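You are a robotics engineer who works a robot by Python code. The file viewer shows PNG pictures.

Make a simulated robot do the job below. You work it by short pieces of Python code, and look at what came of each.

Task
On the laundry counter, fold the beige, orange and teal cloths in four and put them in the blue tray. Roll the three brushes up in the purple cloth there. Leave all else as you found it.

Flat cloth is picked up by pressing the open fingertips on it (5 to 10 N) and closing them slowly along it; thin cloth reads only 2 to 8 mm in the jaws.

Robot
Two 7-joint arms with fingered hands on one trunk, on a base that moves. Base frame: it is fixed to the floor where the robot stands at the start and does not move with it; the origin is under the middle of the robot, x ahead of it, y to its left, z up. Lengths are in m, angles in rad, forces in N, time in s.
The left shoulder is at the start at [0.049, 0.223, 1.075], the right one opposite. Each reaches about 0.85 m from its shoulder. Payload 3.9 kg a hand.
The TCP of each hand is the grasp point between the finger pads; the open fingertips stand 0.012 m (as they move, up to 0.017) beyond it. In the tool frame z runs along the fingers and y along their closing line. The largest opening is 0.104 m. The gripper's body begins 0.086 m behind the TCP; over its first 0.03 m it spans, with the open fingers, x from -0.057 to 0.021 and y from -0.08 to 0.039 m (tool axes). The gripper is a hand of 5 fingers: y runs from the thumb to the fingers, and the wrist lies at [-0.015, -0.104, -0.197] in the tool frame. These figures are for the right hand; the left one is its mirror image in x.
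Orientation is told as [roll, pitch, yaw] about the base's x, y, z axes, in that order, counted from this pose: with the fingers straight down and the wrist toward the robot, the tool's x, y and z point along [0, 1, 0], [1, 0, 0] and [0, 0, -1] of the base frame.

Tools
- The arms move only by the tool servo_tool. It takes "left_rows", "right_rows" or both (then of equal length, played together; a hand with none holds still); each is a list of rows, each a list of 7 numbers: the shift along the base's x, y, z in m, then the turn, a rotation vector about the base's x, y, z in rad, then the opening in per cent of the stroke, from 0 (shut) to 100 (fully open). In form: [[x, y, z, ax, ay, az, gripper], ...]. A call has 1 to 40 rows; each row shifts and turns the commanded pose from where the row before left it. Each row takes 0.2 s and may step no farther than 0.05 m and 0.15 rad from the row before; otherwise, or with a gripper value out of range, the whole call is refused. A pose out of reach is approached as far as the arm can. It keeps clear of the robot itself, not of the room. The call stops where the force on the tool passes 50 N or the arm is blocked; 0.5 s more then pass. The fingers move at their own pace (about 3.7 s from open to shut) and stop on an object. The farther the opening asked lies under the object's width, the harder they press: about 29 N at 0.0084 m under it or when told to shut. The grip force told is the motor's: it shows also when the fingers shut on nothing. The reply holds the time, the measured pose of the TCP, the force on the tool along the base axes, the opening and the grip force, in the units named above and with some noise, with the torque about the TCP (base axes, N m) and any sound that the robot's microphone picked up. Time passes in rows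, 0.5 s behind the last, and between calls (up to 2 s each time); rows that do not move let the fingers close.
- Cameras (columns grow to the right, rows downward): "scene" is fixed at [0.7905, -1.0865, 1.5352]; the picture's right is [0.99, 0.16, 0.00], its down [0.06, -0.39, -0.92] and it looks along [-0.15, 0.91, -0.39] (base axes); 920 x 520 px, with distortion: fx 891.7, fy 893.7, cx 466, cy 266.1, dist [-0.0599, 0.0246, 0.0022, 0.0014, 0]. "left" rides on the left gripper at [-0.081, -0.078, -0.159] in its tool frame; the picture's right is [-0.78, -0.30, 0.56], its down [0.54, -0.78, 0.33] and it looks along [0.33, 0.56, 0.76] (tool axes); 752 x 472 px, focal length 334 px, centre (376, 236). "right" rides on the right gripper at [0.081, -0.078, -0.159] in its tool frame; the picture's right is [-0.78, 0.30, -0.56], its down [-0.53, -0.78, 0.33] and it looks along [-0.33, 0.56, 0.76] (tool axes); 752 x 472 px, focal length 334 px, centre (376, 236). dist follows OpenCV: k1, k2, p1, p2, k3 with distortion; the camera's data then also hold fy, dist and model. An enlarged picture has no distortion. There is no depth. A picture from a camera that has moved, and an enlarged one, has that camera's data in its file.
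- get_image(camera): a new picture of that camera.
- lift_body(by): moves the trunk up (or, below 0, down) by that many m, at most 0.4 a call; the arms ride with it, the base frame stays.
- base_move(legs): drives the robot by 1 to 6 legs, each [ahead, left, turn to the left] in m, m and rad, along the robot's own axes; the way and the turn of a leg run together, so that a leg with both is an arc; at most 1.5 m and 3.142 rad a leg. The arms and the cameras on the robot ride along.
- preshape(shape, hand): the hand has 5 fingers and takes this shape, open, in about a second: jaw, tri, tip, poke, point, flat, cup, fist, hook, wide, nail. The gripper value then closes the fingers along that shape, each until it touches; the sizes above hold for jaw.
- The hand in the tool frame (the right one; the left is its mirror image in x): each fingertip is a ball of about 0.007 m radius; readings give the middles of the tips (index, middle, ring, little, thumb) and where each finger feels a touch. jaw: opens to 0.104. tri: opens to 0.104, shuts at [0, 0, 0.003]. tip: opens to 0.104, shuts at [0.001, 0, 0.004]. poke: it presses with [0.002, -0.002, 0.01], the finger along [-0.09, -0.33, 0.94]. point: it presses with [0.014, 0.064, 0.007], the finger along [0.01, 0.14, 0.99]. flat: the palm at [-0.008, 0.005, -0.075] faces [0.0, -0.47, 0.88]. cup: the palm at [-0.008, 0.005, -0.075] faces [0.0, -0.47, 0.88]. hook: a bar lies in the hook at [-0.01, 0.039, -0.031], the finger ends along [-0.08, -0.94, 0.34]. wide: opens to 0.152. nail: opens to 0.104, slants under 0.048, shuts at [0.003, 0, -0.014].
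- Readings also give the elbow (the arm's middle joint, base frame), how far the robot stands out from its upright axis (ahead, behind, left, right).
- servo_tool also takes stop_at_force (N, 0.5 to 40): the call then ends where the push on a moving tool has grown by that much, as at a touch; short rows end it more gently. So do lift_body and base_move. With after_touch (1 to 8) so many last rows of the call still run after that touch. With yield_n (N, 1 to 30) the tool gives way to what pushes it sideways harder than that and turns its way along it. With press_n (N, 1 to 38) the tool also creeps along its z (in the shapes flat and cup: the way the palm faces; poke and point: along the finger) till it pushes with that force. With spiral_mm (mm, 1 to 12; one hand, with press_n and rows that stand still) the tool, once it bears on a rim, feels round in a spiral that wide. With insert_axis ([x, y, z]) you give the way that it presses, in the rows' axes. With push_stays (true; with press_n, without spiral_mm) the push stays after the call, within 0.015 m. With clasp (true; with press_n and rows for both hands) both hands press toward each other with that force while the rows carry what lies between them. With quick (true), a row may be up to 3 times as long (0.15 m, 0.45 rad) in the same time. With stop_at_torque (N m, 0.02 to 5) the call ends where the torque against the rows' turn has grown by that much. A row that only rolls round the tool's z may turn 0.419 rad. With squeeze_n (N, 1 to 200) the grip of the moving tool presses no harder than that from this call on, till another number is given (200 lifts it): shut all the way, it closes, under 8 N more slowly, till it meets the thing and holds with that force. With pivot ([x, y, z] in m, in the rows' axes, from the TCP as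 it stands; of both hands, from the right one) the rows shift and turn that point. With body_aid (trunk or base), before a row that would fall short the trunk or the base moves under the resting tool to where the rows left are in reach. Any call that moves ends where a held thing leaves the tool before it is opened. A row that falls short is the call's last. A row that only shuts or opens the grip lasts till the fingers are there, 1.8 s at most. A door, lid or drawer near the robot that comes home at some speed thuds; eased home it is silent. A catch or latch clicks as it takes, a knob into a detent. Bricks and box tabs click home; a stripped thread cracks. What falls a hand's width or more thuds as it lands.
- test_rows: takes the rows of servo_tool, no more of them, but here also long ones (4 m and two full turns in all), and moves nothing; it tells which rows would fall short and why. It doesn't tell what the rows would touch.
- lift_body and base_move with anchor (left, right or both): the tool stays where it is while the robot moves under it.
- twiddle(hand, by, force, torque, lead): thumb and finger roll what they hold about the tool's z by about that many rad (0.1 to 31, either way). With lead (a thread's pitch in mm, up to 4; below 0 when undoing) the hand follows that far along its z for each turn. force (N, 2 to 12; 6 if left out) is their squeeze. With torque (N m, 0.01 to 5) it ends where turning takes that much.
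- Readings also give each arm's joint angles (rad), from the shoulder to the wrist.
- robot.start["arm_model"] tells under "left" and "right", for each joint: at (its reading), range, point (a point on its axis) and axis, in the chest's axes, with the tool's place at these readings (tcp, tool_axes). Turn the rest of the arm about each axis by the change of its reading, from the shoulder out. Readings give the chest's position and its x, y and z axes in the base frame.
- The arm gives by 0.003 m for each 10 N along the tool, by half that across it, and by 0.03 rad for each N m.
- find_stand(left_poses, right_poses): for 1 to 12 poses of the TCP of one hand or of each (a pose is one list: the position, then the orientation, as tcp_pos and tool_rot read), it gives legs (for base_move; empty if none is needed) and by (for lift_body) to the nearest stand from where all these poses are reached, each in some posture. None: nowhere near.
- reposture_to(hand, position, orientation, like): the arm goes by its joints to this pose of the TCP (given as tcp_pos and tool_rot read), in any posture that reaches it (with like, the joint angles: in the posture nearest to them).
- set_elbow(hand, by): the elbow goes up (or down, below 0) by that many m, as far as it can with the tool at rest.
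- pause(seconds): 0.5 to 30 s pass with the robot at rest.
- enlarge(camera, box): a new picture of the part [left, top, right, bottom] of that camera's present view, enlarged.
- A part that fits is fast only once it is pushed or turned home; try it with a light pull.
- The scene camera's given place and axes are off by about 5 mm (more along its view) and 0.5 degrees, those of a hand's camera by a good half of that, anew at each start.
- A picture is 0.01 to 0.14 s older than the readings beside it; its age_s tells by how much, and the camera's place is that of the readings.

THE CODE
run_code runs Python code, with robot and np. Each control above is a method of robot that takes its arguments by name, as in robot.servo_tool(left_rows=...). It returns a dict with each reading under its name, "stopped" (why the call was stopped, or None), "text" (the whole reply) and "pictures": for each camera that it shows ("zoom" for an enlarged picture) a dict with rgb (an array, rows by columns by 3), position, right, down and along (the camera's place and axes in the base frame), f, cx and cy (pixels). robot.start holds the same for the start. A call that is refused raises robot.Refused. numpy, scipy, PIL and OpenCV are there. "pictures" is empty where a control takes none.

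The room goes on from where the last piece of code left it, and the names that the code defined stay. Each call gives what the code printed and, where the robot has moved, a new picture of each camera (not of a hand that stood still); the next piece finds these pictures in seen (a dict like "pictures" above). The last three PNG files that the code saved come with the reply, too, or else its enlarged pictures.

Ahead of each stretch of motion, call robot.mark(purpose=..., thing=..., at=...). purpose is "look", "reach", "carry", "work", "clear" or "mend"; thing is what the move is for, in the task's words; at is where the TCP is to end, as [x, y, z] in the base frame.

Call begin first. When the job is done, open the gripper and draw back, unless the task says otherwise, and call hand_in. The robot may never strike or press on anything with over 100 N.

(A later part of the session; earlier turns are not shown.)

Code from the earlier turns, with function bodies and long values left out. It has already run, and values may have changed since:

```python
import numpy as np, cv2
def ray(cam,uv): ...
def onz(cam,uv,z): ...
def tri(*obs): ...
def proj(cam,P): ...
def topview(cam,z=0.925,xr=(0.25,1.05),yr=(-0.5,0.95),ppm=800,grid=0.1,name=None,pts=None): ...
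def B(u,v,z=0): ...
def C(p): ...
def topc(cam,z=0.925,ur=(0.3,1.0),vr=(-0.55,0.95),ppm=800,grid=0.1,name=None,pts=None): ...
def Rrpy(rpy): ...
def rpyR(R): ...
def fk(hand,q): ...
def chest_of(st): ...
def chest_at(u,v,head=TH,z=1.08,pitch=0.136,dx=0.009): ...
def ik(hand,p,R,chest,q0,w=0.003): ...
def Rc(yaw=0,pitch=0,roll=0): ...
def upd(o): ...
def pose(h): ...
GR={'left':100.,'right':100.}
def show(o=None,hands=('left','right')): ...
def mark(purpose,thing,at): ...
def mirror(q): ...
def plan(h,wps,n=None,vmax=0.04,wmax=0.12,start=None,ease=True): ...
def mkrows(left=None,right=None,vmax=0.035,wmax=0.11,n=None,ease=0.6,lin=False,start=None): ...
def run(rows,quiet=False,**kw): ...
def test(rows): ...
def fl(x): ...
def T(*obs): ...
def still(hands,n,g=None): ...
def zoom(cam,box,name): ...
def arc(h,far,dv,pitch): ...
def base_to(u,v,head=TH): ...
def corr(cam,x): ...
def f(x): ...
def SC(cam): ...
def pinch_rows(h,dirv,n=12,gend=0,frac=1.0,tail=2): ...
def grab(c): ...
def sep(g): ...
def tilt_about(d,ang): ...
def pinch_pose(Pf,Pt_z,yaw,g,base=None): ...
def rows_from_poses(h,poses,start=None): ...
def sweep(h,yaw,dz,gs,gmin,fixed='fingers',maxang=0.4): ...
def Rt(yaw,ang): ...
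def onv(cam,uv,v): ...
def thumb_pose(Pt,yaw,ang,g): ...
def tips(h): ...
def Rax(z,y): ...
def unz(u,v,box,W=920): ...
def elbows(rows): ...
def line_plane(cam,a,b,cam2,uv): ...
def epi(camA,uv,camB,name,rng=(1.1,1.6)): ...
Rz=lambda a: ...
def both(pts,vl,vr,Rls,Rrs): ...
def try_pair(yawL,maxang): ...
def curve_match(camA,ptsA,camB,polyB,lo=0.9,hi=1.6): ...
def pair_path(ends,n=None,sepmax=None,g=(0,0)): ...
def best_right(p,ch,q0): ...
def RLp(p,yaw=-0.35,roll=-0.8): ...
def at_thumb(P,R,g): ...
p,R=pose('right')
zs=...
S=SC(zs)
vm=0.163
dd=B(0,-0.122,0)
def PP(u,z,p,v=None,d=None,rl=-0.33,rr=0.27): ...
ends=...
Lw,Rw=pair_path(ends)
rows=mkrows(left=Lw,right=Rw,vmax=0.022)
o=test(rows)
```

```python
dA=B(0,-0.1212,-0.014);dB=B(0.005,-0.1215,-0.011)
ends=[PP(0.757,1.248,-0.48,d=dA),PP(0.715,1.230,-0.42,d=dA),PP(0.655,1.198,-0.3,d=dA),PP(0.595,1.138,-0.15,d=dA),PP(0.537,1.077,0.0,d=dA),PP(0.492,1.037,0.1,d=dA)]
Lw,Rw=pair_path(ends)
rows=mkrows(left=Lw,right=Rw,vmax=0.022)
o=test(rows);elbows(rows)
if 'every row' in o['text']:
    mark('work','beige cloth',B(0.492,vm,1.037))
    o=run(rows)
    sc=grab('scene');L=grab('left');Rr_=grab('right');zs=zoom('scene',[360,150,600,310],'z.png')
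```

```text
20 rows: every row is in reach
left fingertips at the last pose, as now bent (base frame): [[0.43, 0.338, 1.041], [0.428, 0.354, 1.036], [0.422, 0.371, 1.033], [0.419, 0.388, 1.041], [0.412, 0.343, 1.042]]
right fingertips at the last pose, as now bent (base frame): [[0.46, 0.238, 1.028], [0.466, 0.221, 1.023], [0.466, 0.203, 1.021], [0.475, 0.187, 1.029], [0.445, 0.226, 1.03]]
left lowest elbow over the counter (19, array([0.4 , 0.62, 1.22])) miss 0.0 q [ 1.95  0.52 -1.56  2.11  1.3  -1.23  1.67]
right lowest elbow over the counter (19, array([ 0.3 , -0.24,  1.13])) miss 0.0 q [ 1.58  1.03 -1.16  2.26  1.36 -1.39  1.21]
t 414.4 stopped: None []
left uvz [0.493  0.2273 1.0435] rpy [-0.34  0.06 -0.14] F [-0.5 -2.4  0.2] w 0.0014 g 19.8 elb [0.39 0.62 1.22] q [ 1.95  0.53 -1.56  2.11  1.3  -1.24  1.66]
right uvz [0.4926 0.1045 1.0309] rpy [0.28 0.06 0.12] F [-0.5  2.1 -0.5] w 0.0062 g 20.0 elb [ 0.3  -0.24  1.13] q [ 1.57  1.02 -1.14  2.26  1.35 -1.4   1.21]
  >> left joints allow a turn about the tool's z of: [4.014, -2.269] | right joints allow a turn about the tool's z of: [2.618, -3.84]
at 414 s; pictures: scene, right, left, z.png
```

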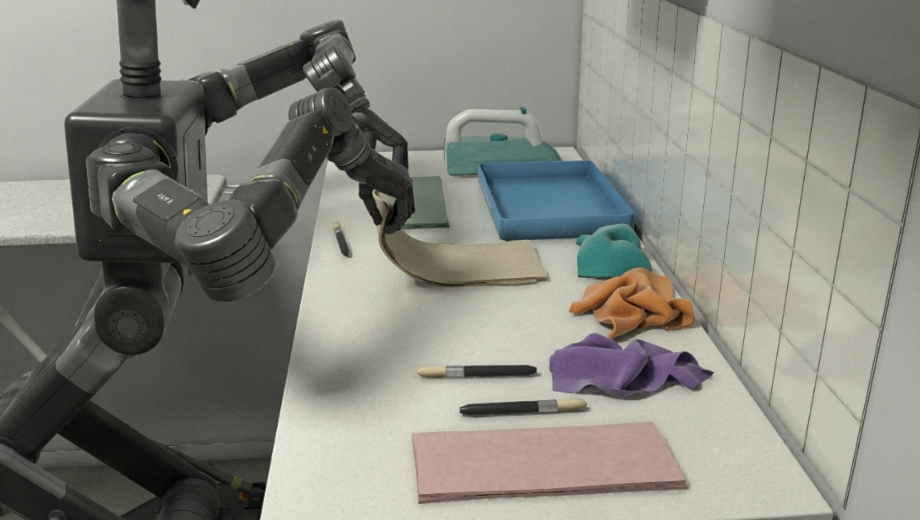

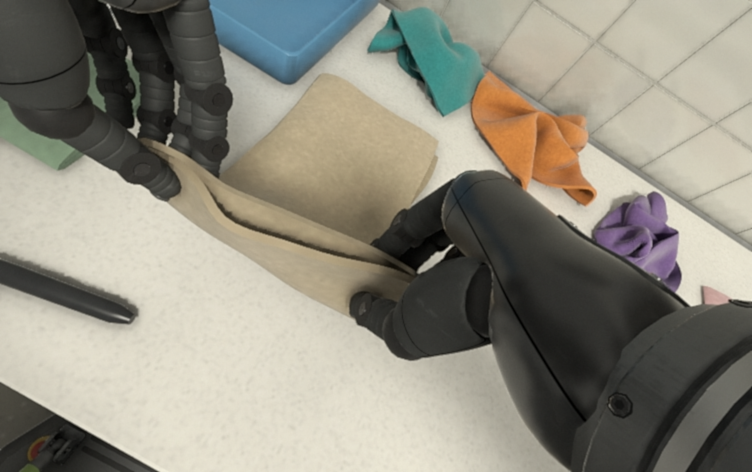

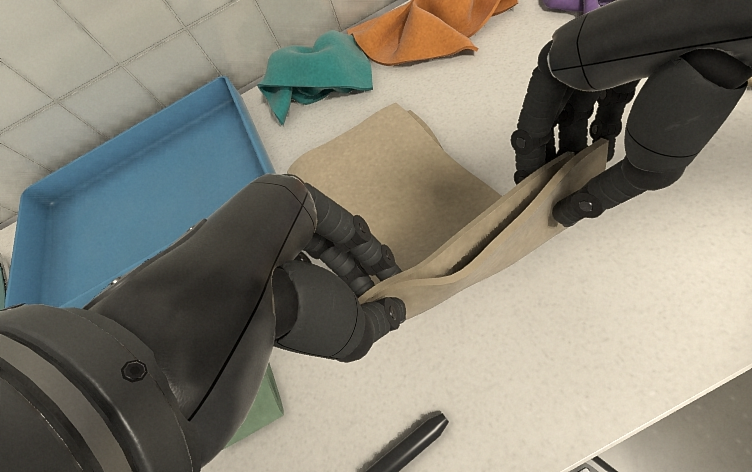

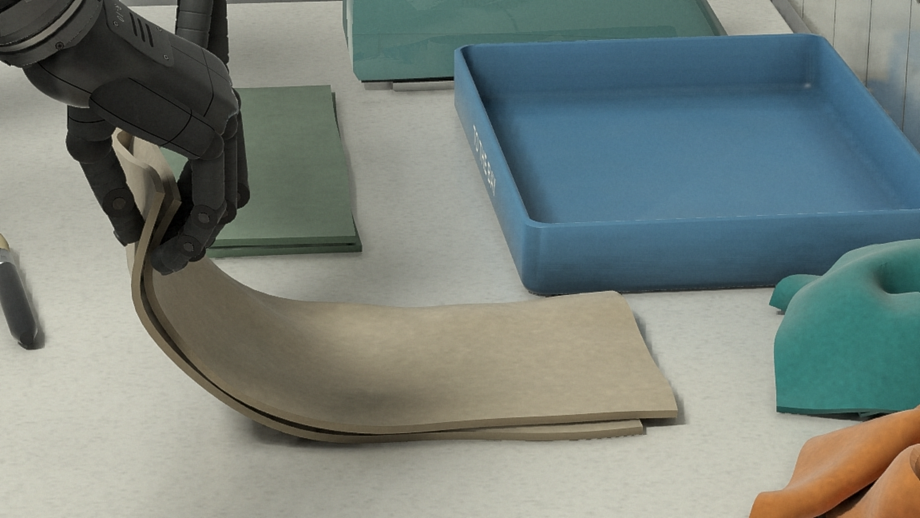

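```python
S=SC(zs)
ci=T((S,(677,412)),(L,(396,103)),(Rr_,(438,142)));co=T((S,(643,426)),(L,(411,111)),(Rr_,(438,157)));cc=T((S,(618,292)),(Rr_,(324,73)))
print(ci,co,cc)
zr=zoom('right',[110,110,260,230],'zr.png');zl=zoom('left',[330,250,480,350],'zl.png')
```

```text
(array([0.7626, 0.1017, 0.9194]), [0.0017, 0.0017, 0.0022]) (array([0.7425, 0.0923, 0.9158]), [0.0007, 0.0022, 0.0026]) (array([0.7606, 0.2705, 0.9179]), [0.0009, 0.0009])
at 414 s; pictures: zr.png, zl.png
```

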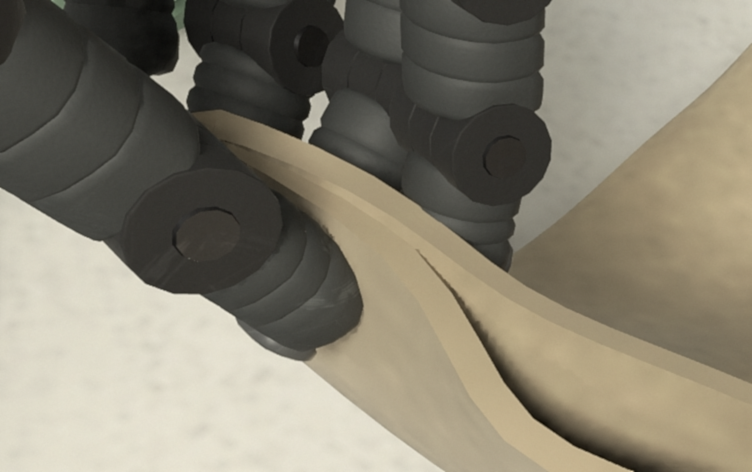

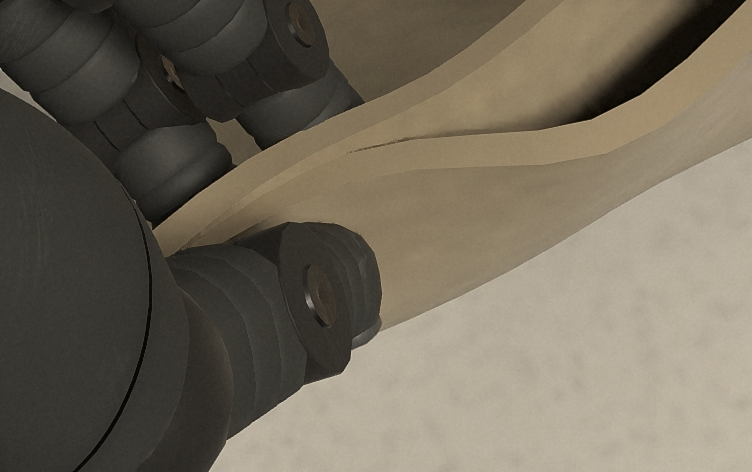

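```python
dA=B(0,-0.119,-0.013)
ends=[PP(0.42,1.037,0.22,0.16,dA),PP(0.465,1.036,0.2,0.163,dA),PP(0.535,1.022,0.2,0.17,B(-0.004,-0.1195,-0.010)),PP(0.60,0.992,0.22,0.177,B(-0.01,-0.1195,-0.005))]
Lw,Rw=pair_path(ends)
rows=mkrows(left=Lw,right=Rw,vmax=0.02)
o=test(rows);elbows(rows)
if 'every row' in o['text']:
    mark('work','beige cloth',B(0.60,0.177,0.992))
    o=run(rows,squeeze_n=14)
    sc=grab('scene');L=grab('left');Rr_=grab('right');zs=zoom('scene',[360,150,600,310],'z.png')
```

```text
16 rows: every row is in reach
left fingertips at the last pose, as now bent (base frame): [[0.534, 0.374, 0.992], [0.531, 0.392, 0.985], [0.526, 0.407, 0.983], [0.526, 0.425, 0.99], [0.516, 0.38, 0.993]]
right fingertips at the last pose, as now bent (base frame): [[0.554, 0.273, 0.984], [0.558, 0.258, 0.981], [0.56, 0.24, 0.979], [0.571, 0.225, 0.986], [0.538, 0.262, 0.989]]
left lowest elbow over the counter (15, array([0.41, 0.6 , 1.18])) miss 0.0 q [ 1.78  0.47 -1.59  1.64  1.42 -1.09  1.2 ]
right lowest elbow over the counter (15, array([ 0.36, -0.19,  1.11])) miss 0.0 q [ 1.52  0.8  -1.23  1.79  1.36 -1.33  0.93]
t 418.0 stopped: None []
left uvz [0.6047 0.2366 0.9941] rpy [-0.36  0.17 -0.18] F [-0.7 -1.   0.1] w 0.0006 g 14.0 elb [0.41 0.6  1.18] q [ 1.77  0.47 -1.58  1.65  1.42 -1.1   1.21]
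right uvz [0.5948 0.1169 0.9893] rpy [0.3  0.19 0.16] F [-0.8  1.  -0.4] w 0.0038 g 14.2 elb [ 0.35 -0.19  1.11] q [ 1.5   0.8  -1.21  1.79  1.36 -1.34  0.93]
  >> left joints allow a turn about the tool's z of: [2.269, -1.92] | right joints allow a turn about the tool's z of: [2.443, -2.269]
at 418 s; pictures: scene, right, left, z.png
```

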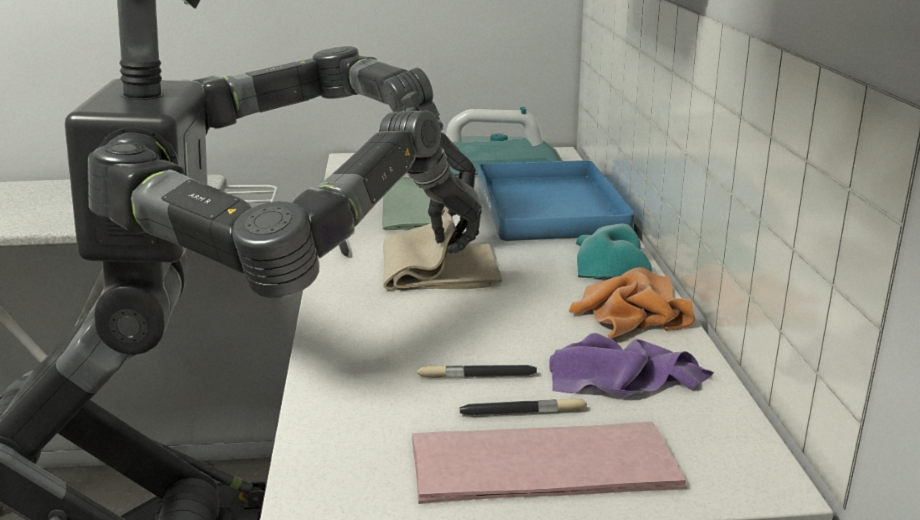

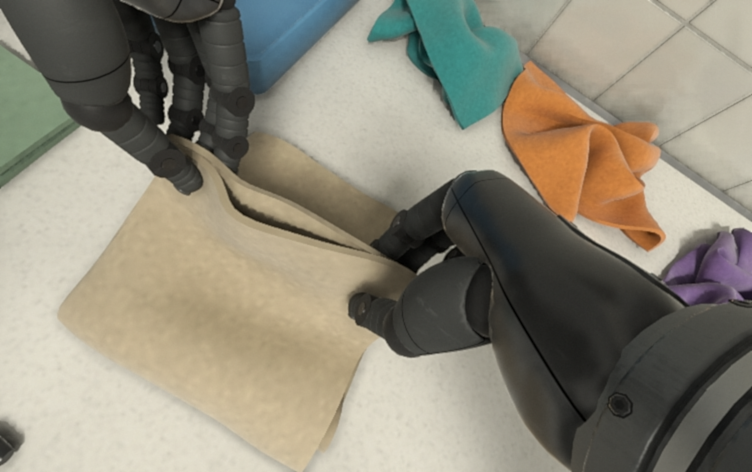

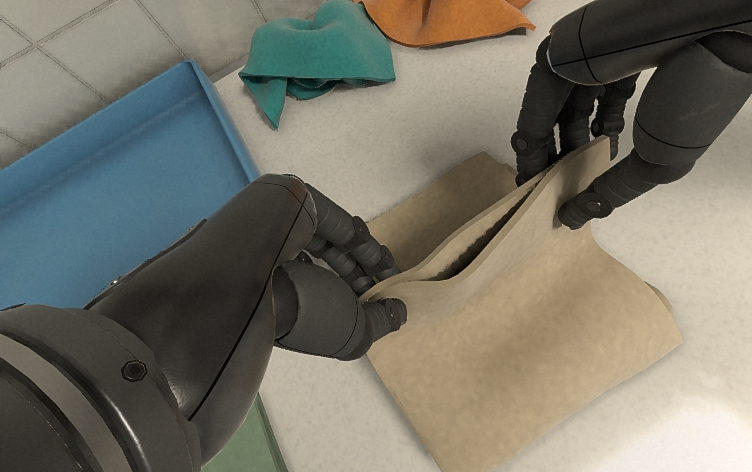

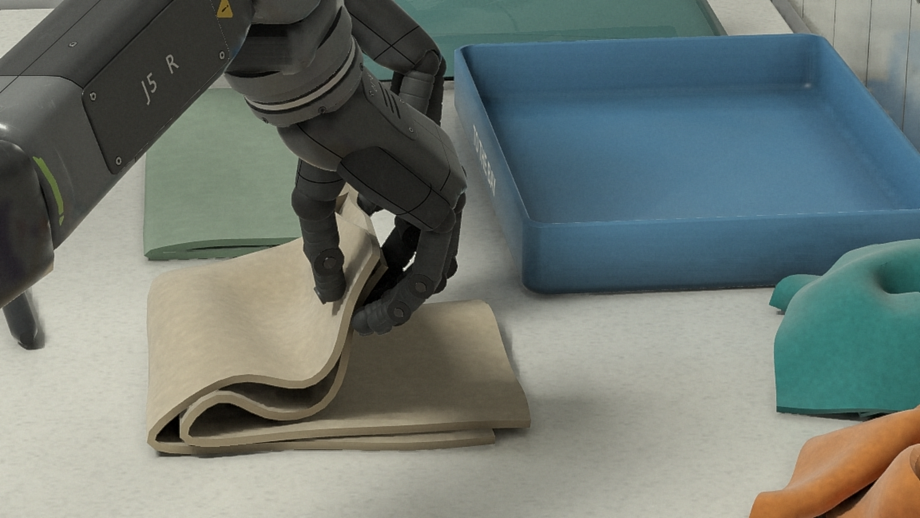

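```python
S=SC(zs)
ci=T((S,(529,424)),(L,(485,151)));co=C(onz(S,(494,433),0.9145));cc=T((S,(487,302)),(Rr_,(272,134)))
print(ci,co,cc,'fold',T((S,(148,440)),(L,(683,341))),T((S,(150,285)),(Rr_,(58,313))))
print('held corners',T((L,(608,137)),(S,(386,262))),T((Rr_,(172,134)),(L,(360,296))))
```

```text
(array([0.6851, 0.0957, 0.9182]), [0.0015, 0.0015]) [0.66534429 0.09323624 0.9145    ] (array([0.684 , 0.2527, 0.9226]), [0.0019, 0.0019]) fold (array([0.4908, 0.089 , 0.9209]), [0.0017, 0.0017]) (array([0.4966, 0.2703, 0.9324]), [0.002, 0.002])
held corners (array([0.6084, 0.0873, 1.0126]), [0.0014, 0.0014]) (array([0.6028, 0.2447, 1.0217]), [0.0009, 0.0009])
at 418 s; pictures: none, as the robot has not moved
```

```python
RLe=Rc(-0.1,0.3,-0.3);RRe=Rc(0.1,0.3,0.25)
Lw=[(B(0.635,0.239,0.972),Rc(-0.1,0.26,-0.32),0),(B(0.657,0.240,0.951),RLe,0)]
Rw=[(B(0.625,0.120,0.970),Rc(0.1,0.26,0.26),0),(B(0.647,0.1215,0.951),RRe,0)]
r1=mkrows(left=Lw,right=Rw,vmax=0.014)
mark('work','beige cloth',B(0.657,0.24,0.951))
o=run(r1)
zs=zoom('scene',[360,170,560,310],'z0.png')
mark('clear','beige cloth',B(0.50,0.24,1.02))
r0={k:[[*fl(B(0.002,0,0.0005)),0,0,0,24]]*3+[[*fl(B(0.005,0,0.004)),0,0,0,28]]*2 for k in ('left_rows','right_rows')};GR['left']=GR['right']=28
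st={'left':(B(0.673,0.24,0.9605),RLe),'right':(B(0.663,0.1215,0.9605),RRe)}
Lw=[(B(0.682,0.24,0.995),RLe,32),(B(0.63,0.245,1.04),Rc(-0.1,0.1,-0.3),45),(B(0.52,0.25,1.02),Rc(-0.2,-0.15,-0.25),60)]
Rw=[(B(0.675,0.118,0.995),RRe,32),(B(0.625,0.112,1.04),Rc(0.1,0.1,0.28),45),(B(0.515,0.105,1.02),Rc(0.2,-0.15,0.25),60)]
r1=mkrows(left=Lw,right=Rw,vmax=0.022,start=st)
rows={k:r0[k]+r1[k] for k in r0}
o=test(rows)
if 'every row' in o['text']:
    o=run(rows)
    sc=grab('scene');L=grab('left');Rr_=grab('right');zs=zoom('scene',[360,190,540,310],'z.png')
```

```text
t 420.0 stopped: None []
left uvz [0.6563 0.2405 0.9514] rpy [-0.34  0.25 -0.19] F [-0.9 -1.2  0.8] w 0.0006 g 14.1 elb [0.43 0.57 1.15] q [ 1.7   0.36 -1.6   1.34  1.52 -1.08  0.96]
right uvz [0.646  0.1213 0.9515] rpy [0.29 0.26 0.18] F [-0.8  1.1  0.6] w 0.0028 g 14.0 elb [ 0.38 -0.16  1.1 ] q [ 1.48  0.65 -1.24  1.49  1.38 -1.33  0.75]
  >> left joints allow a turn about the tool's z of: [1.571, -1.396] | right joints allow a turn about the tool's z of: [1.92, -1.745]
17 rows: every row is in reach
left fingertips at the last pose, as now bent (base frame): [[0.448, 0.366, 1.02], [0.448, 0.384, 1.016], [0.44, 0.401, 1.015], [0.439, 0.417, 1.024], [0.43, 0.371, 1.016]]
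right fingertips at the last pose, as now bent (base frame): [[0.479, 0.242, 1.018], [0.487, 0.226, 1.016], [0.487, 0.208, 1.015], [0.494, 0.193, 1.024], [0.463, 0.231, 1.016]]
t 424.1 stopped: None []
left uvz [0.5195 0.2508 1.0206] rpy [-0.22 -0.19 -0.17] F [-0.2 -0.6  0.4] w 0.0608 g 0.1 elb [0.39 0.63 1.21] q [ 1.91  0.57 -1.65  2.22  0.94 -1.26  1.7 ]
right uvz [0.514  0.1055 1.0201] rpy [ 0.22 -0.19  0.16] F [-0.4  0.4  0. ] w 0.0622 g 0.0 elb [ 0.29 -0.25  1.11] q [ 1.48  1.07 -1.17  2.37  1.02 -1.27  1.22]
  >> left joints allow a turn about the tool's z of: [0.873, -1.571] | right joints allow a turn about the tool's z of: [1.745, -4.014]
at 424 s; pictures: scene, right, left, z0.png, z.png
```

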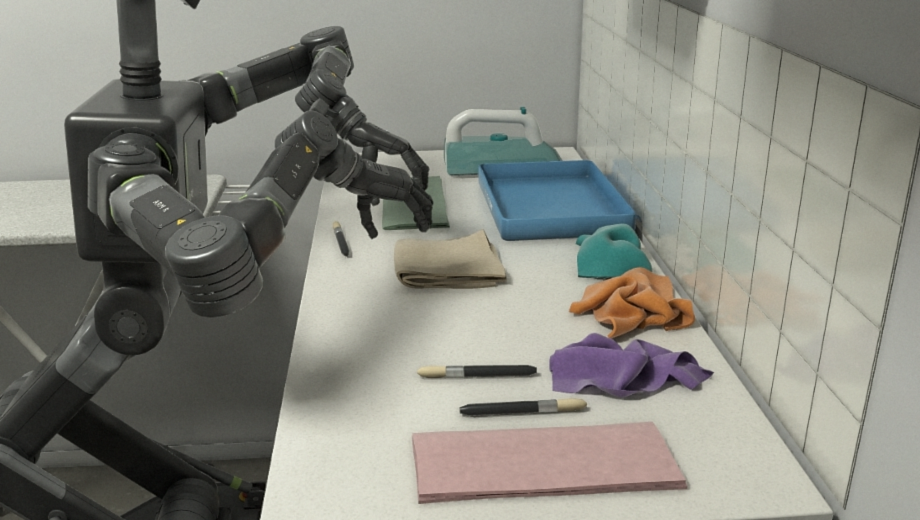

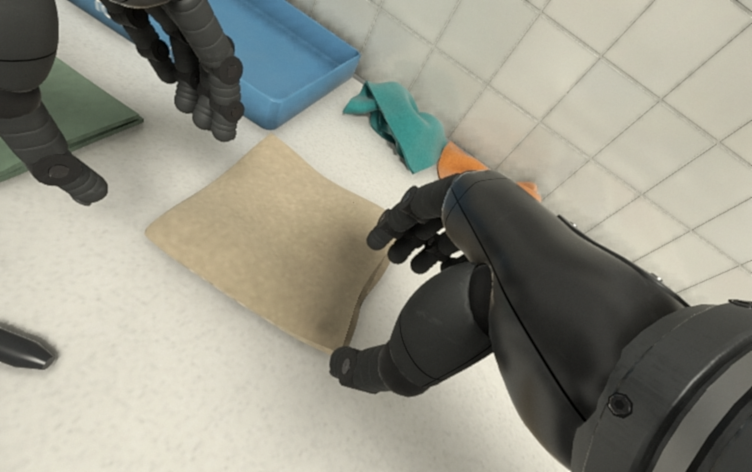

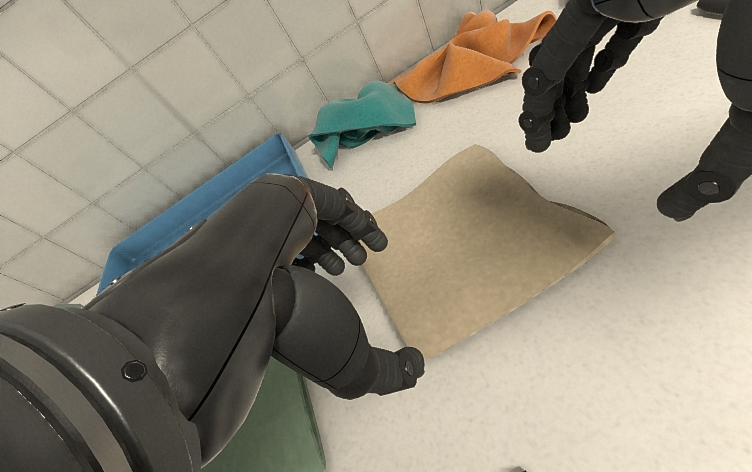

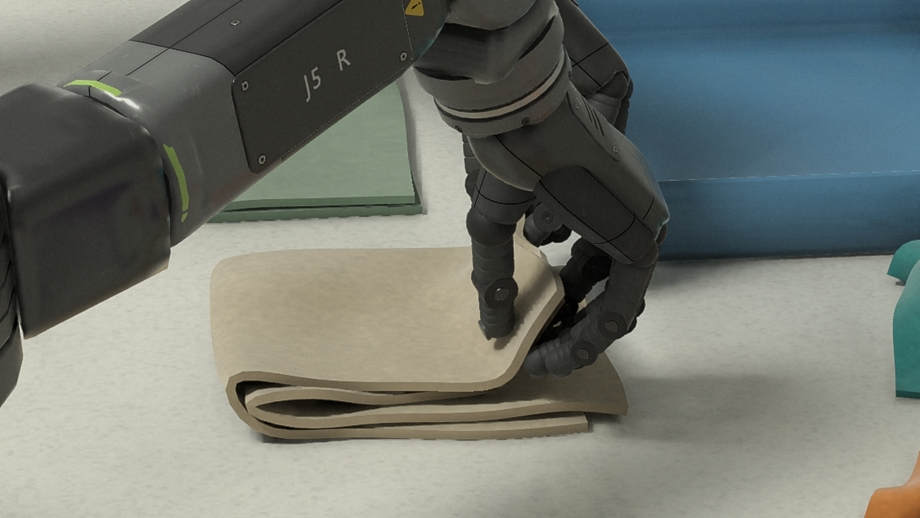

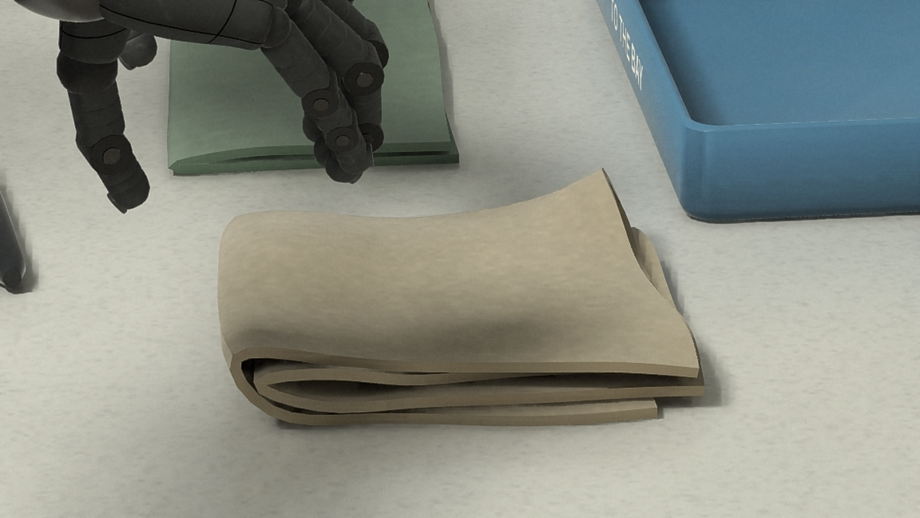

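```python
S=SC(zs)
a=T((S,(232,357)),(L,(614,234)));b=T((S,(224,228)),(Rr_,(146,232)));print(a,b)
def loop_pose(Pf,tz,yaw,roll,g,maxang=0.45):
    "Pf: the point between index and middle tips; the thumb's middle is at height tz"
    s=sep(g);ang=np.clip(np.arcsin(np.clip((Pf[2]-tz+0.001)/s,-.9,.9)),-maxang,maxang)
    R=Rz(yaw)@Rc(0,-ang,roll)
    return Pf-R@np.array([0,s/2,0.004]),R
def loop_rows(spec,g0,gmin,n=10,maxang=0.45):
    rows={};first={}
    for h,(Pf,tz,yaw,roll) in spec.items():
        p,R=loop_pose(Pf,tz,yaw,roll,g0,maxang);first[h]=(p,R)
        out=[(*loop_pose(Pf,tz,yaw,roll,max(g,gmin),maxang),g) for g in np.linspace(g0,0,n+1)[1:]]
        rows.update(rows_from_poses(h,out+[out[-1]]*2,start=(p,R)))
    return first,rows
spec={'left':(B(b[0][0]+0.043,0.243,0.936),0.9195,0.0,-0.25),'right':(B(a[0][0]+0.043,0.112,0.936),0.9195,0.0,0.25)}
first,r2=loop_rows(spec,58,18)
r1=mkrows(**{h:[(p+B(-0.003,0,0.03),R,58),(p,R,58)] for h,(p,R) in first.items()},vmax=0.02)
al={k:r1[k]+r2[k] for k in r1}
o=test(al);elbows(al)
```

```text
(array([0.5125, 0.0954, 0.9412]), [0.0006, 0.0006]) (array([0.5171, 0.2662, 0.9265]), [0.0035, 0.0035])
18 rows: every row is in reach
left fingertips at the last pose, as now bent (base frame): [[0.5, 0.378, 0.947], [0.496, 0.394, 0.942], [0.49, 0.41, 0.942], [0.483, 0.426, 0.95], [0.433, 0.359, 0.913]]
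right fingertips at the last pose, as now bent (base frame): [[0.527, 0.257, 0.946], [0.532, 0.241, 0.942], [0.534, 0.224, 0.942], [0.536, 0.207, 0.95], [0.459, 0.241, 0.913]]
left lowest elbow over the counter (11, array([0.43, 0.57, 1.14])) miss 0.0 q [ 1.68  0.37 -1.9   2.21  0.33 -1.6   2.17]
right lowest elbow over the counter (11, array([ 0.3 , -0.23,  1.04])) miss 0.0 q [ 1.15  0.96 -1.37  2.43  0.15 -1.36  1.66]
at 424 s; pictures: scene
```

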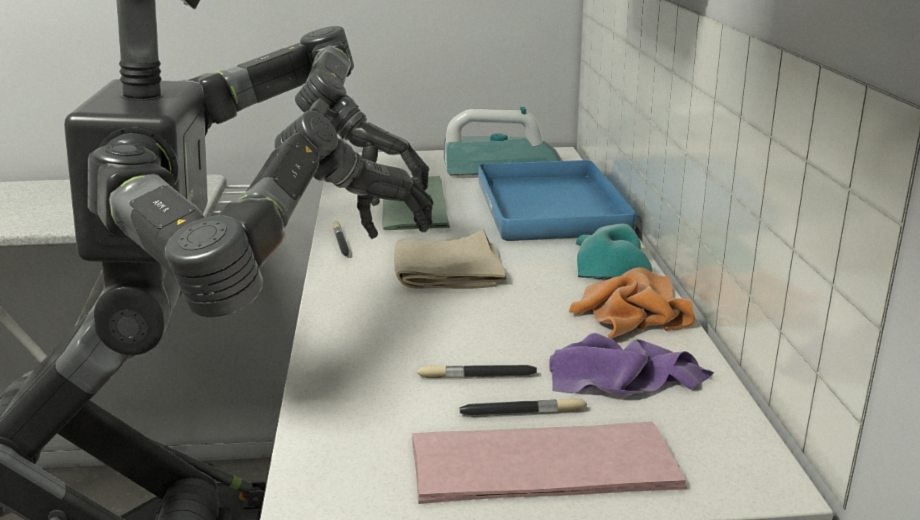

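```python
spec={'left':(B(0.558,0.244,0.9385),0.9197,0.0,-0.25),'right':(B(0.555,0.117,0.9385),0.9197,0.0,0.25)}
first,r2=loop_rows(spec,58,18,maxang=0.55)
r1=mkrows(**{h:[(p+B(-0.003,0,0.03),R,58),(p,R,58)] for h,(p,R) in first.items()},vmax=0.02)
al={k:r1[k]+r2[k] for k in r1}
o=test(al);elbows(al)
if 'every row' in o['text']:
    mark('reach','beige cloth',B(0.54,0.244,0.93))
    o=run(r1);print(tips('left')[[0,1,4]],tips('right')[[0,1,4]])
    o=run(r2,squeeze_n=16)
    sc=grab('scene');L=grab('left');Rr_=grab('right');zs=zoom('scene',[360,190,540,310],'z.png')
```

```text
18 rows: every row is in reach
left fingertips at the last pose, as now bent (base frame): [[0.497, 0.378, 0.951], [0.493, 0.394, 0.947], [0.487, 0.41, 0.946], [0.478, 0.426, 0.954], [0.434, 0.359, 0.911]]
right fingertips at the last pose, as now bent (base frame): [[0.525, 0.261, 0.951], [0.529, 0.245, 0.947], [0.532, 0.227, 0.946], [0.532, 0.211, 0.954], [0.46, 0.248, 0.911]]
left lowest elbow over the counter (11, array([0.43, 0.56, 1.13])) miss 0.0 q [ 1.67  0.33 -1.95  2.23  0.21 -1.7   2.22]
right lowest elbow over the counter (11, array([ 0.3 , -0.22,  1.03])) miss 0.0 q [ 1.11  0.93 -1.41  2.44 -0.03 -1.41  1.71]
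t 426.5 stopped: None [('left_touch', [None, None, None, None, [0.0057, -0.0404, 0.0118]]), ('right_touch', [None, None, None, None, [-0.0059, -0.0407, 0.0105]])]
left uvz [0.5205 0.2425 0.9332] rpy [-0.26 -0.26  0.07] F [-0.8 -0.1  2.4] w 0.0624 g 0.0 elb [0.42 0.59 1.16] q [ 1.74  0.41 -1.83  2.24  0.56 -1.5   2.11]
right uvz [0.5187 0.1183 0.9325] rpy [ 0.25 -0.26 -0.06] F [-0.7  0.3  1.5] w 0.061 g 0.0 elb [ 0.3  -0.23  1.06] q [ 1.26  0.97 -1.34  2.43  0.47 -1.37  1.59]
  >> left_touch: [-, -, -, -, [0.0057, -0.0404, 0.0118]] | right_touch: [-, -, -, -, [-0.0059, -0.0407, 0.0105]] | left joints allow a turn about the tool's z of: [4.712, -1.222] | right joints allow a turn about the tool's z of: [1.396, -0.873]
[[0.5568 0.2384 0.9409]
 [0.5568 0.2551 0.937 ]
 [0.4846 0.2395 0.9194]] [[0.5564 0.1228 0.9398]
 [0.555  0.1063 0.9354]
 [0.4827 0.1212 0.9198]]
t 429.5 stopped: None []
left uvz [0.5417 0.2421 0.9343] rpy [-0.29 -0.53  0.15] F [ 0.1 -0.4  2.9] w 0.0154 g 16.3 elb [0.43 0.56 1.14] q [ 1.69  0.32 -1.96  2.23  0.22 -1.69  2.23]
right uvz [0.5399 0.118  0.9345] rpy [ 0.28 -0.54 -0.15] F [0.  0.9 2.9] w 0.0168 g 15.3 elb [ 0.3  -0.22  1.03] q [ 1.13  0.93 -1.43  2.44 -0.03 -1.42  1.72]
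  >> left_mean force: [0.23, -0.6, 2.66] | right_mean force: [-0.44, 1.22, 2.85] | left joints allow a turn about the tool's z of: [4.712, -0.873] | right joints allow a turn about the tool's z of: [0.698, -1.571]
at 430 s; pictures: scene, right, left, z.png
```

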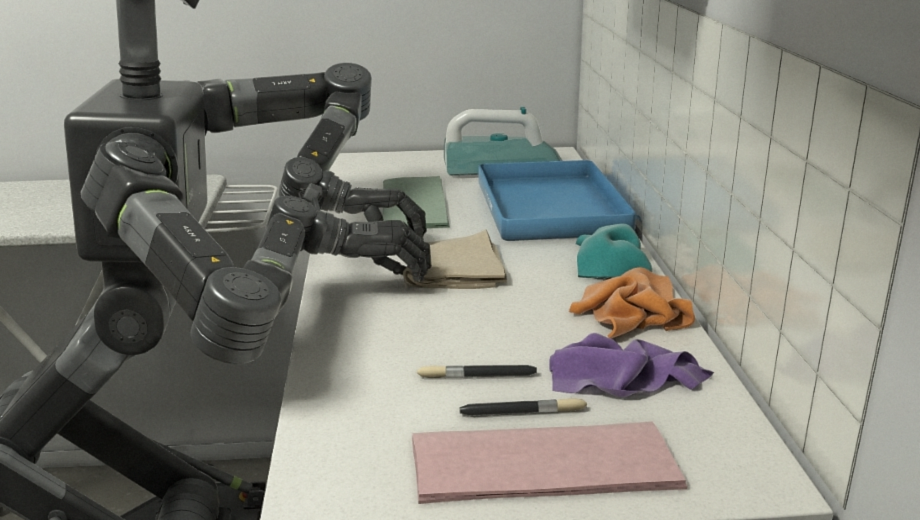

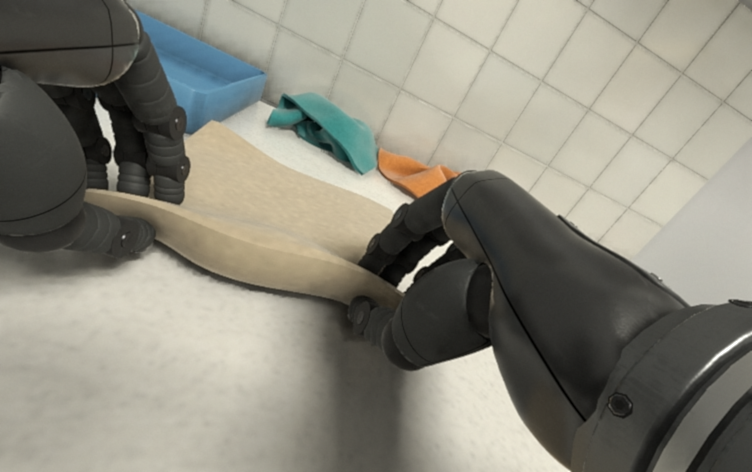

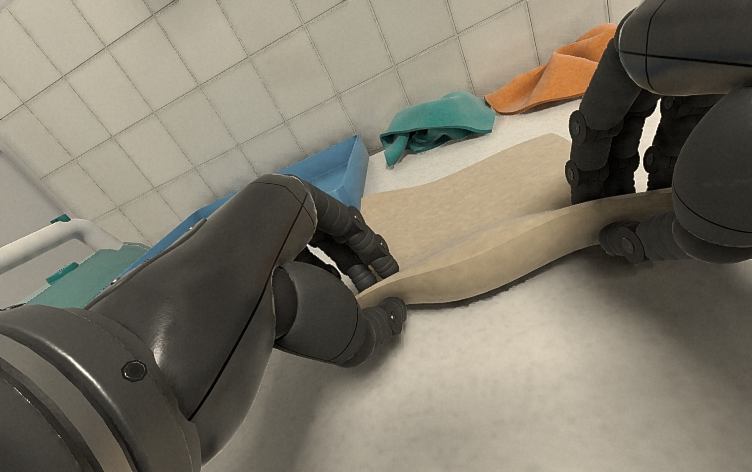

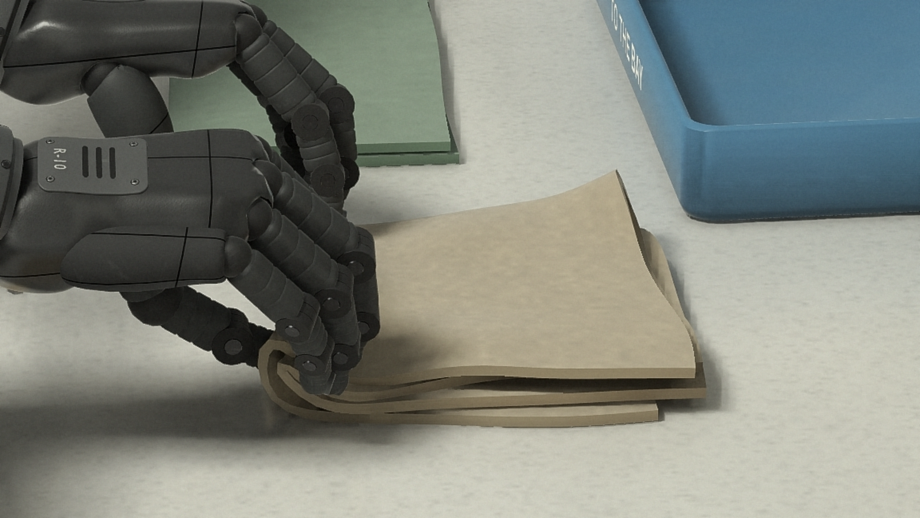

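```python
dd=B(0,-0.1232,0)
def PQ(u,v,z,p,yl=0.0,yr=0.0,rl=-0.27,rr=0.27,d=None): return (B(u,v,z),dd if d is None else d,Rz(yl)@Rc(0,p,rl),Rz(yr)@Rc(0,p,rr))
ends=[PQ(0.553,0.18,0.99,-0.55),PQ(0.59,0.19,1.075,-0.55),PQ(0.66,0.26,1.145,-0.55,0,0.05),PQ(0.78,0.37,1.14,-0.65,0.05,0.15),PQ(0.86,0.386,1.10,-0.78,0.05,0.2,rl=-0.3,rr=0.25)]
Lw,Rw=pair_path(ends)
rows=mkrows(left=Lw,right=Rw,vmax=0.026)
o=test(rows);elbows(rows)
if 'every row' in o['text']:
    mark('carry','beige cloth',B(0.86,0.386,1.10))
    o=run(rows)
    sc=grab('scene');L=grab('left');Rr_=grab('right');zs=zoom('scene',[490,90,660,250],'z.png')
```

```text
24 rows: every row is in reach
left fingertips at the last pose, as now bent (base frame): [[0.734, 0.651, 1.109], [0.729, 0.667, 1.105], [0.72, 0.681, 1.099], [0.707, 0.694, 1.103], [0.716, 0.645, 1.092]]
right fingertips at the last pose, as now bent (base frame): [[0.76, 0.54, 1.109], [0.768, 0.525, 1.104], [0.77, 0.508, 1.098], [0.77, 0.49, 1.105], [0.743, 0.53, 1.092]]
left lowest elbow over the counter (0, array([0.43, 0.56, 1.15])) miss 0.0 q [ 1.74  0.6  -1.66  1.27  0.3  -0.68  1.71]
right lowest elbow over the counter (0, array([ 0.3 , -0.22,  1.04])) miss 0.0 q [ 1.58  0.01 -1.31  0.88  0.22 -0.67  1.37]
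t 435.7 stopped: None []
left uvz [0.8604 0.4472 1.0993] rpy [-0.42 -0.74  0.34] F [-0.5  0.3  0.4] w 0.0128 g 16.3 elb [0.4  0.64 1.16] q [ 1.73  0.6  -1.64  1.29  0.29 -0.7   1.71]
right uvz [0.8594 0.3234 1.0987] rpy [ 0.35 -0.74 -0.04] F [0.  1.2 0.1] w 0.0098 g 16.5 elb [0.44 0.04 1.12] q [ 1.56  0.03 -1.28  0.91  0.22 -0.7   1.35]
  >> left joints allow a turn about the tool's z of: [1.571, -1.745] | right joints allow a turn about the tool's z of: [0.873, -0.524]
at 438 s; pictures: scene, right, left, z.png
```

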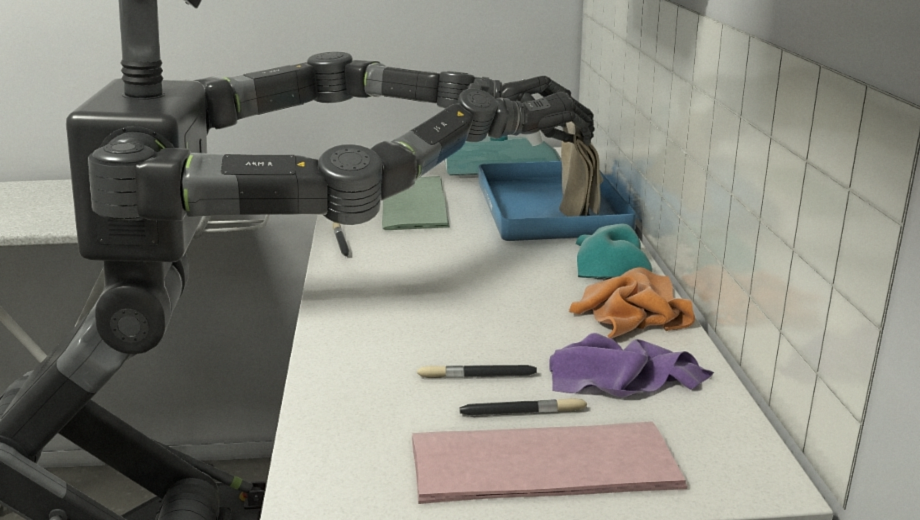

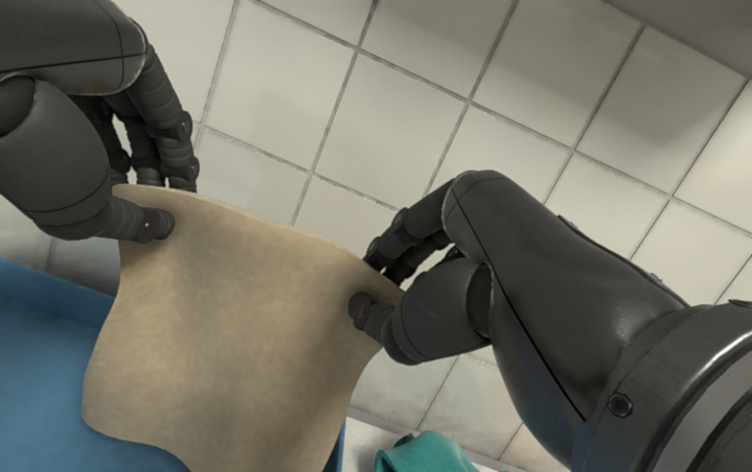

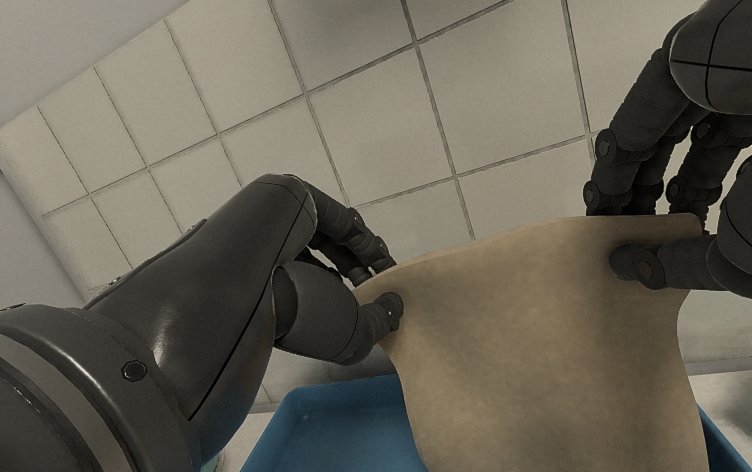

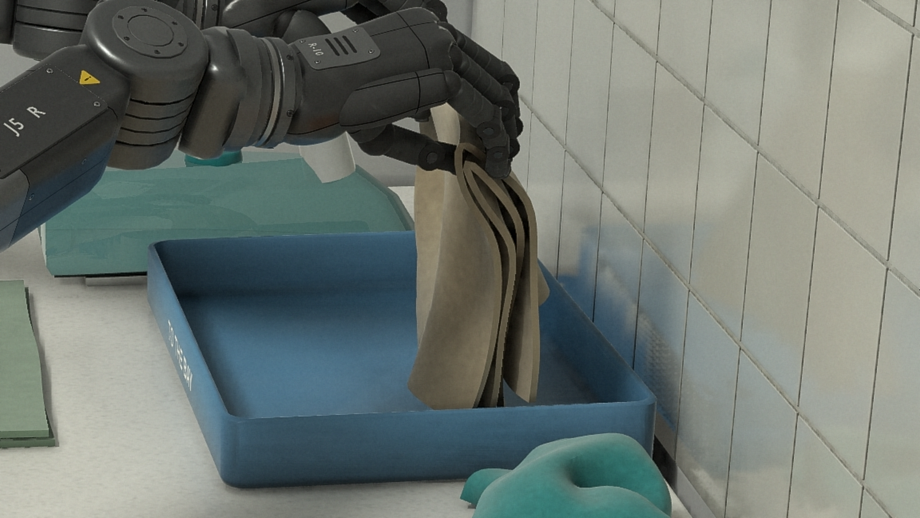

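```python
v0=0.388
ends=[PQ(0.89,v0,1.088,-0.92,0.05,0.25,rl=-0.3,rr=0.22),PQ(0.868,v0,1.066,-0.85,0.05,0.22,rl=-0.3,rr=0.23),PQ(0.832,v0,1.052,-0.72,0.03,0.18),PQ(0.797,v0,1.03,-0.62,0.0,0.12),PQ(0.772,v0,1.0,-0.56,0,0.1),PQ(0.76,v0,0.98,-0.55,0,0.1)]
Lw,Rw=pair_path(ends)
rows=mkrows(left=Lw,right=Rw,vmax=0.016)
o=test(rows);elbows(rows)
if 'every row' in o['text']:
    mark('carry','beige cloth',B(0.76,v0,0.98))
    o=run(rows)
    sc=grab('scene');L=grab('left');Rr_=grab('right');zs=zoom('scene',[470,120,650,250],'z.png')
```

```text
15 rows: every row is in reach
left fingertips at the last pose, as now bent (base frame): [[0.638, 0.626, 0.986], [0.632, 0.642, 0.982], [0.624, 0.657, 0.977], [0.614, 0.671, 0.984], [0.618, 0.624, 0.976]]
right fingertips at the last pose, as now bent (base frame): [[0.666, 0.517, 0.985], [0.669, 0.502, 0.981], [0.669, 0.485, 0.976], [0.67, 0.466, 0.983], [0.646, 0.509, 0.976]]
left lowest elbow over the counter (4, array([0.4 , 0.64, 1.13])) miss 0.0 q [ 1.65  0.83 -1.73  1.67  0.35 -0.74  1.69]
right lowest elbow over the counter (14, array([ 0.43, -0.  ,  1.05])) miss 0.0 q [ 1.36  0.16 -1.31  1.37  0.19 -1.05  1.46]
t 441.3 stopped: None []
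left uvz [0.7603 0.4499 0.9803] rpy [-0.31 -0.53  0.16] F [-0.4  0.1  0.6] w 0.0124 g 15.8 elb [0.35 0.7  1.13] q [ 1.65  0.83 -1.73  1.67  0.36 -0.74  1.68]
right uvz [0.7598 0.3267 0.981 ] rpy [ 0.32 -0.53 -0.06] F [-0.1  0.9  0.3] w 0.0062 g 16.1 elb [ 0.44 -0.01  1.08] q [ 1.45  0.18 -1.44  1.37  0.25 -1.03  1.57]
  >> left joints allow a turn about the tool's z of: [2.618, -2.618] | right joints allow a turn about the tool's z of: [1.571, -2.094]
at 441 s; pictures: scene, right, left, z.png
```

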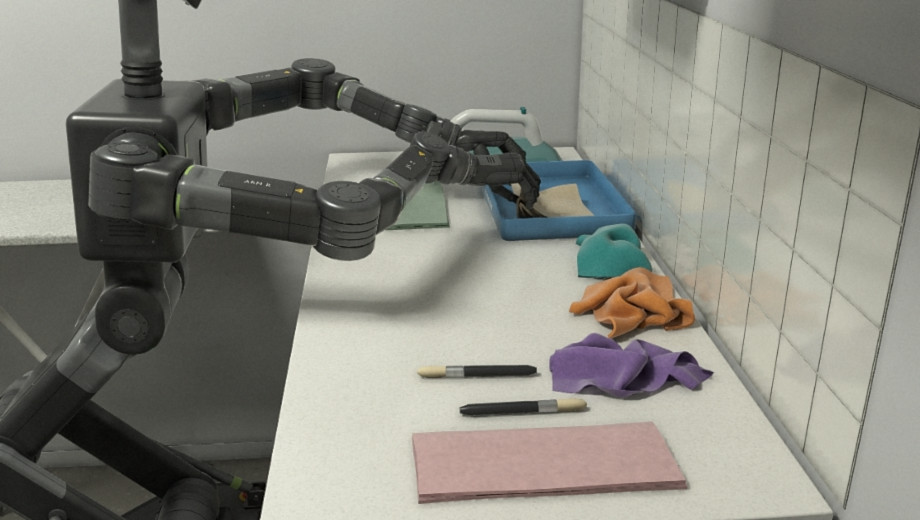

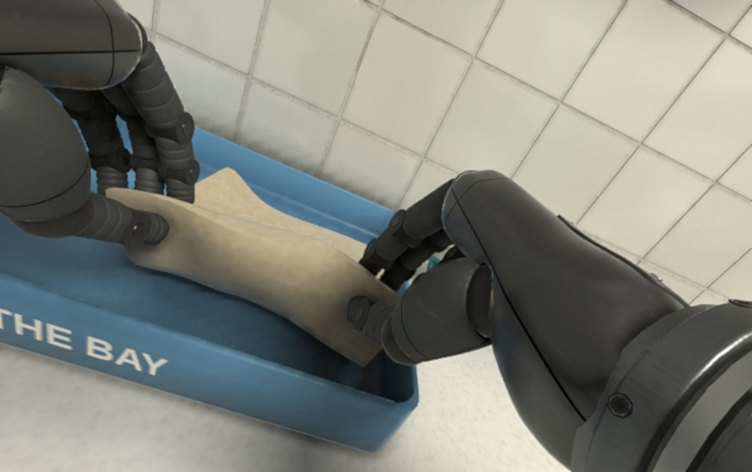

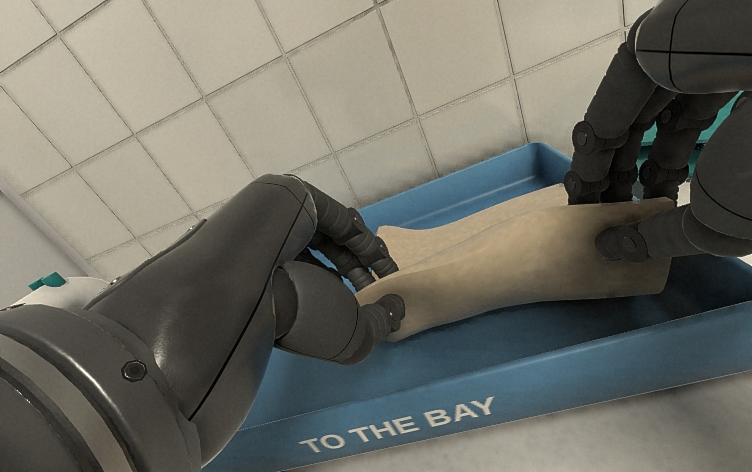

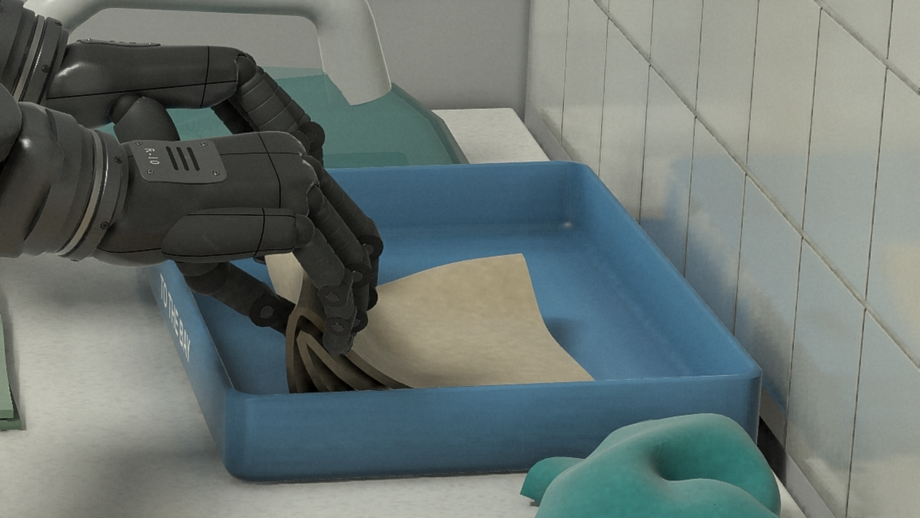

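```python
S=SC(zs)
print('rim',[np.round(C(onz(S,a,0.958)),3) for a in [(232,391),(758,374),(578,162)]])
print('bend',T((Rr_,(365,367)),(L,(663,293))))
print('top closed corner',T((S,(523,254)),(Rr_,(230,167)),(L,(379,227))))
print('top open',T((L,(565,185)),(S,(595,380))))
zr=zoom('right',[90,150,430,420],'zr.png');zl=zoom('left',[340,150,720,390],'zl.png');zs2=zoom('scene',[505,175,605,230],'z.png')
```

```text
rim [array([0.713, 0.282, 0.958]), array([0.961, 0.278, 0.958]), array([0.956, 0.621, 0.958])]
bend (array([0.7514, 0.3118, 0.9363]), [0.0004, 0.0004])
top closed corner (array([0.8912, 0.4651, 0.9608]), [0.0029, 0.0028, 0.0006])
top open (array([0.887 , 0.3022, 0.9447]), [0.0048, 0.0048])
at 441 s; pictures: zr.png, zl.png, z.png
```

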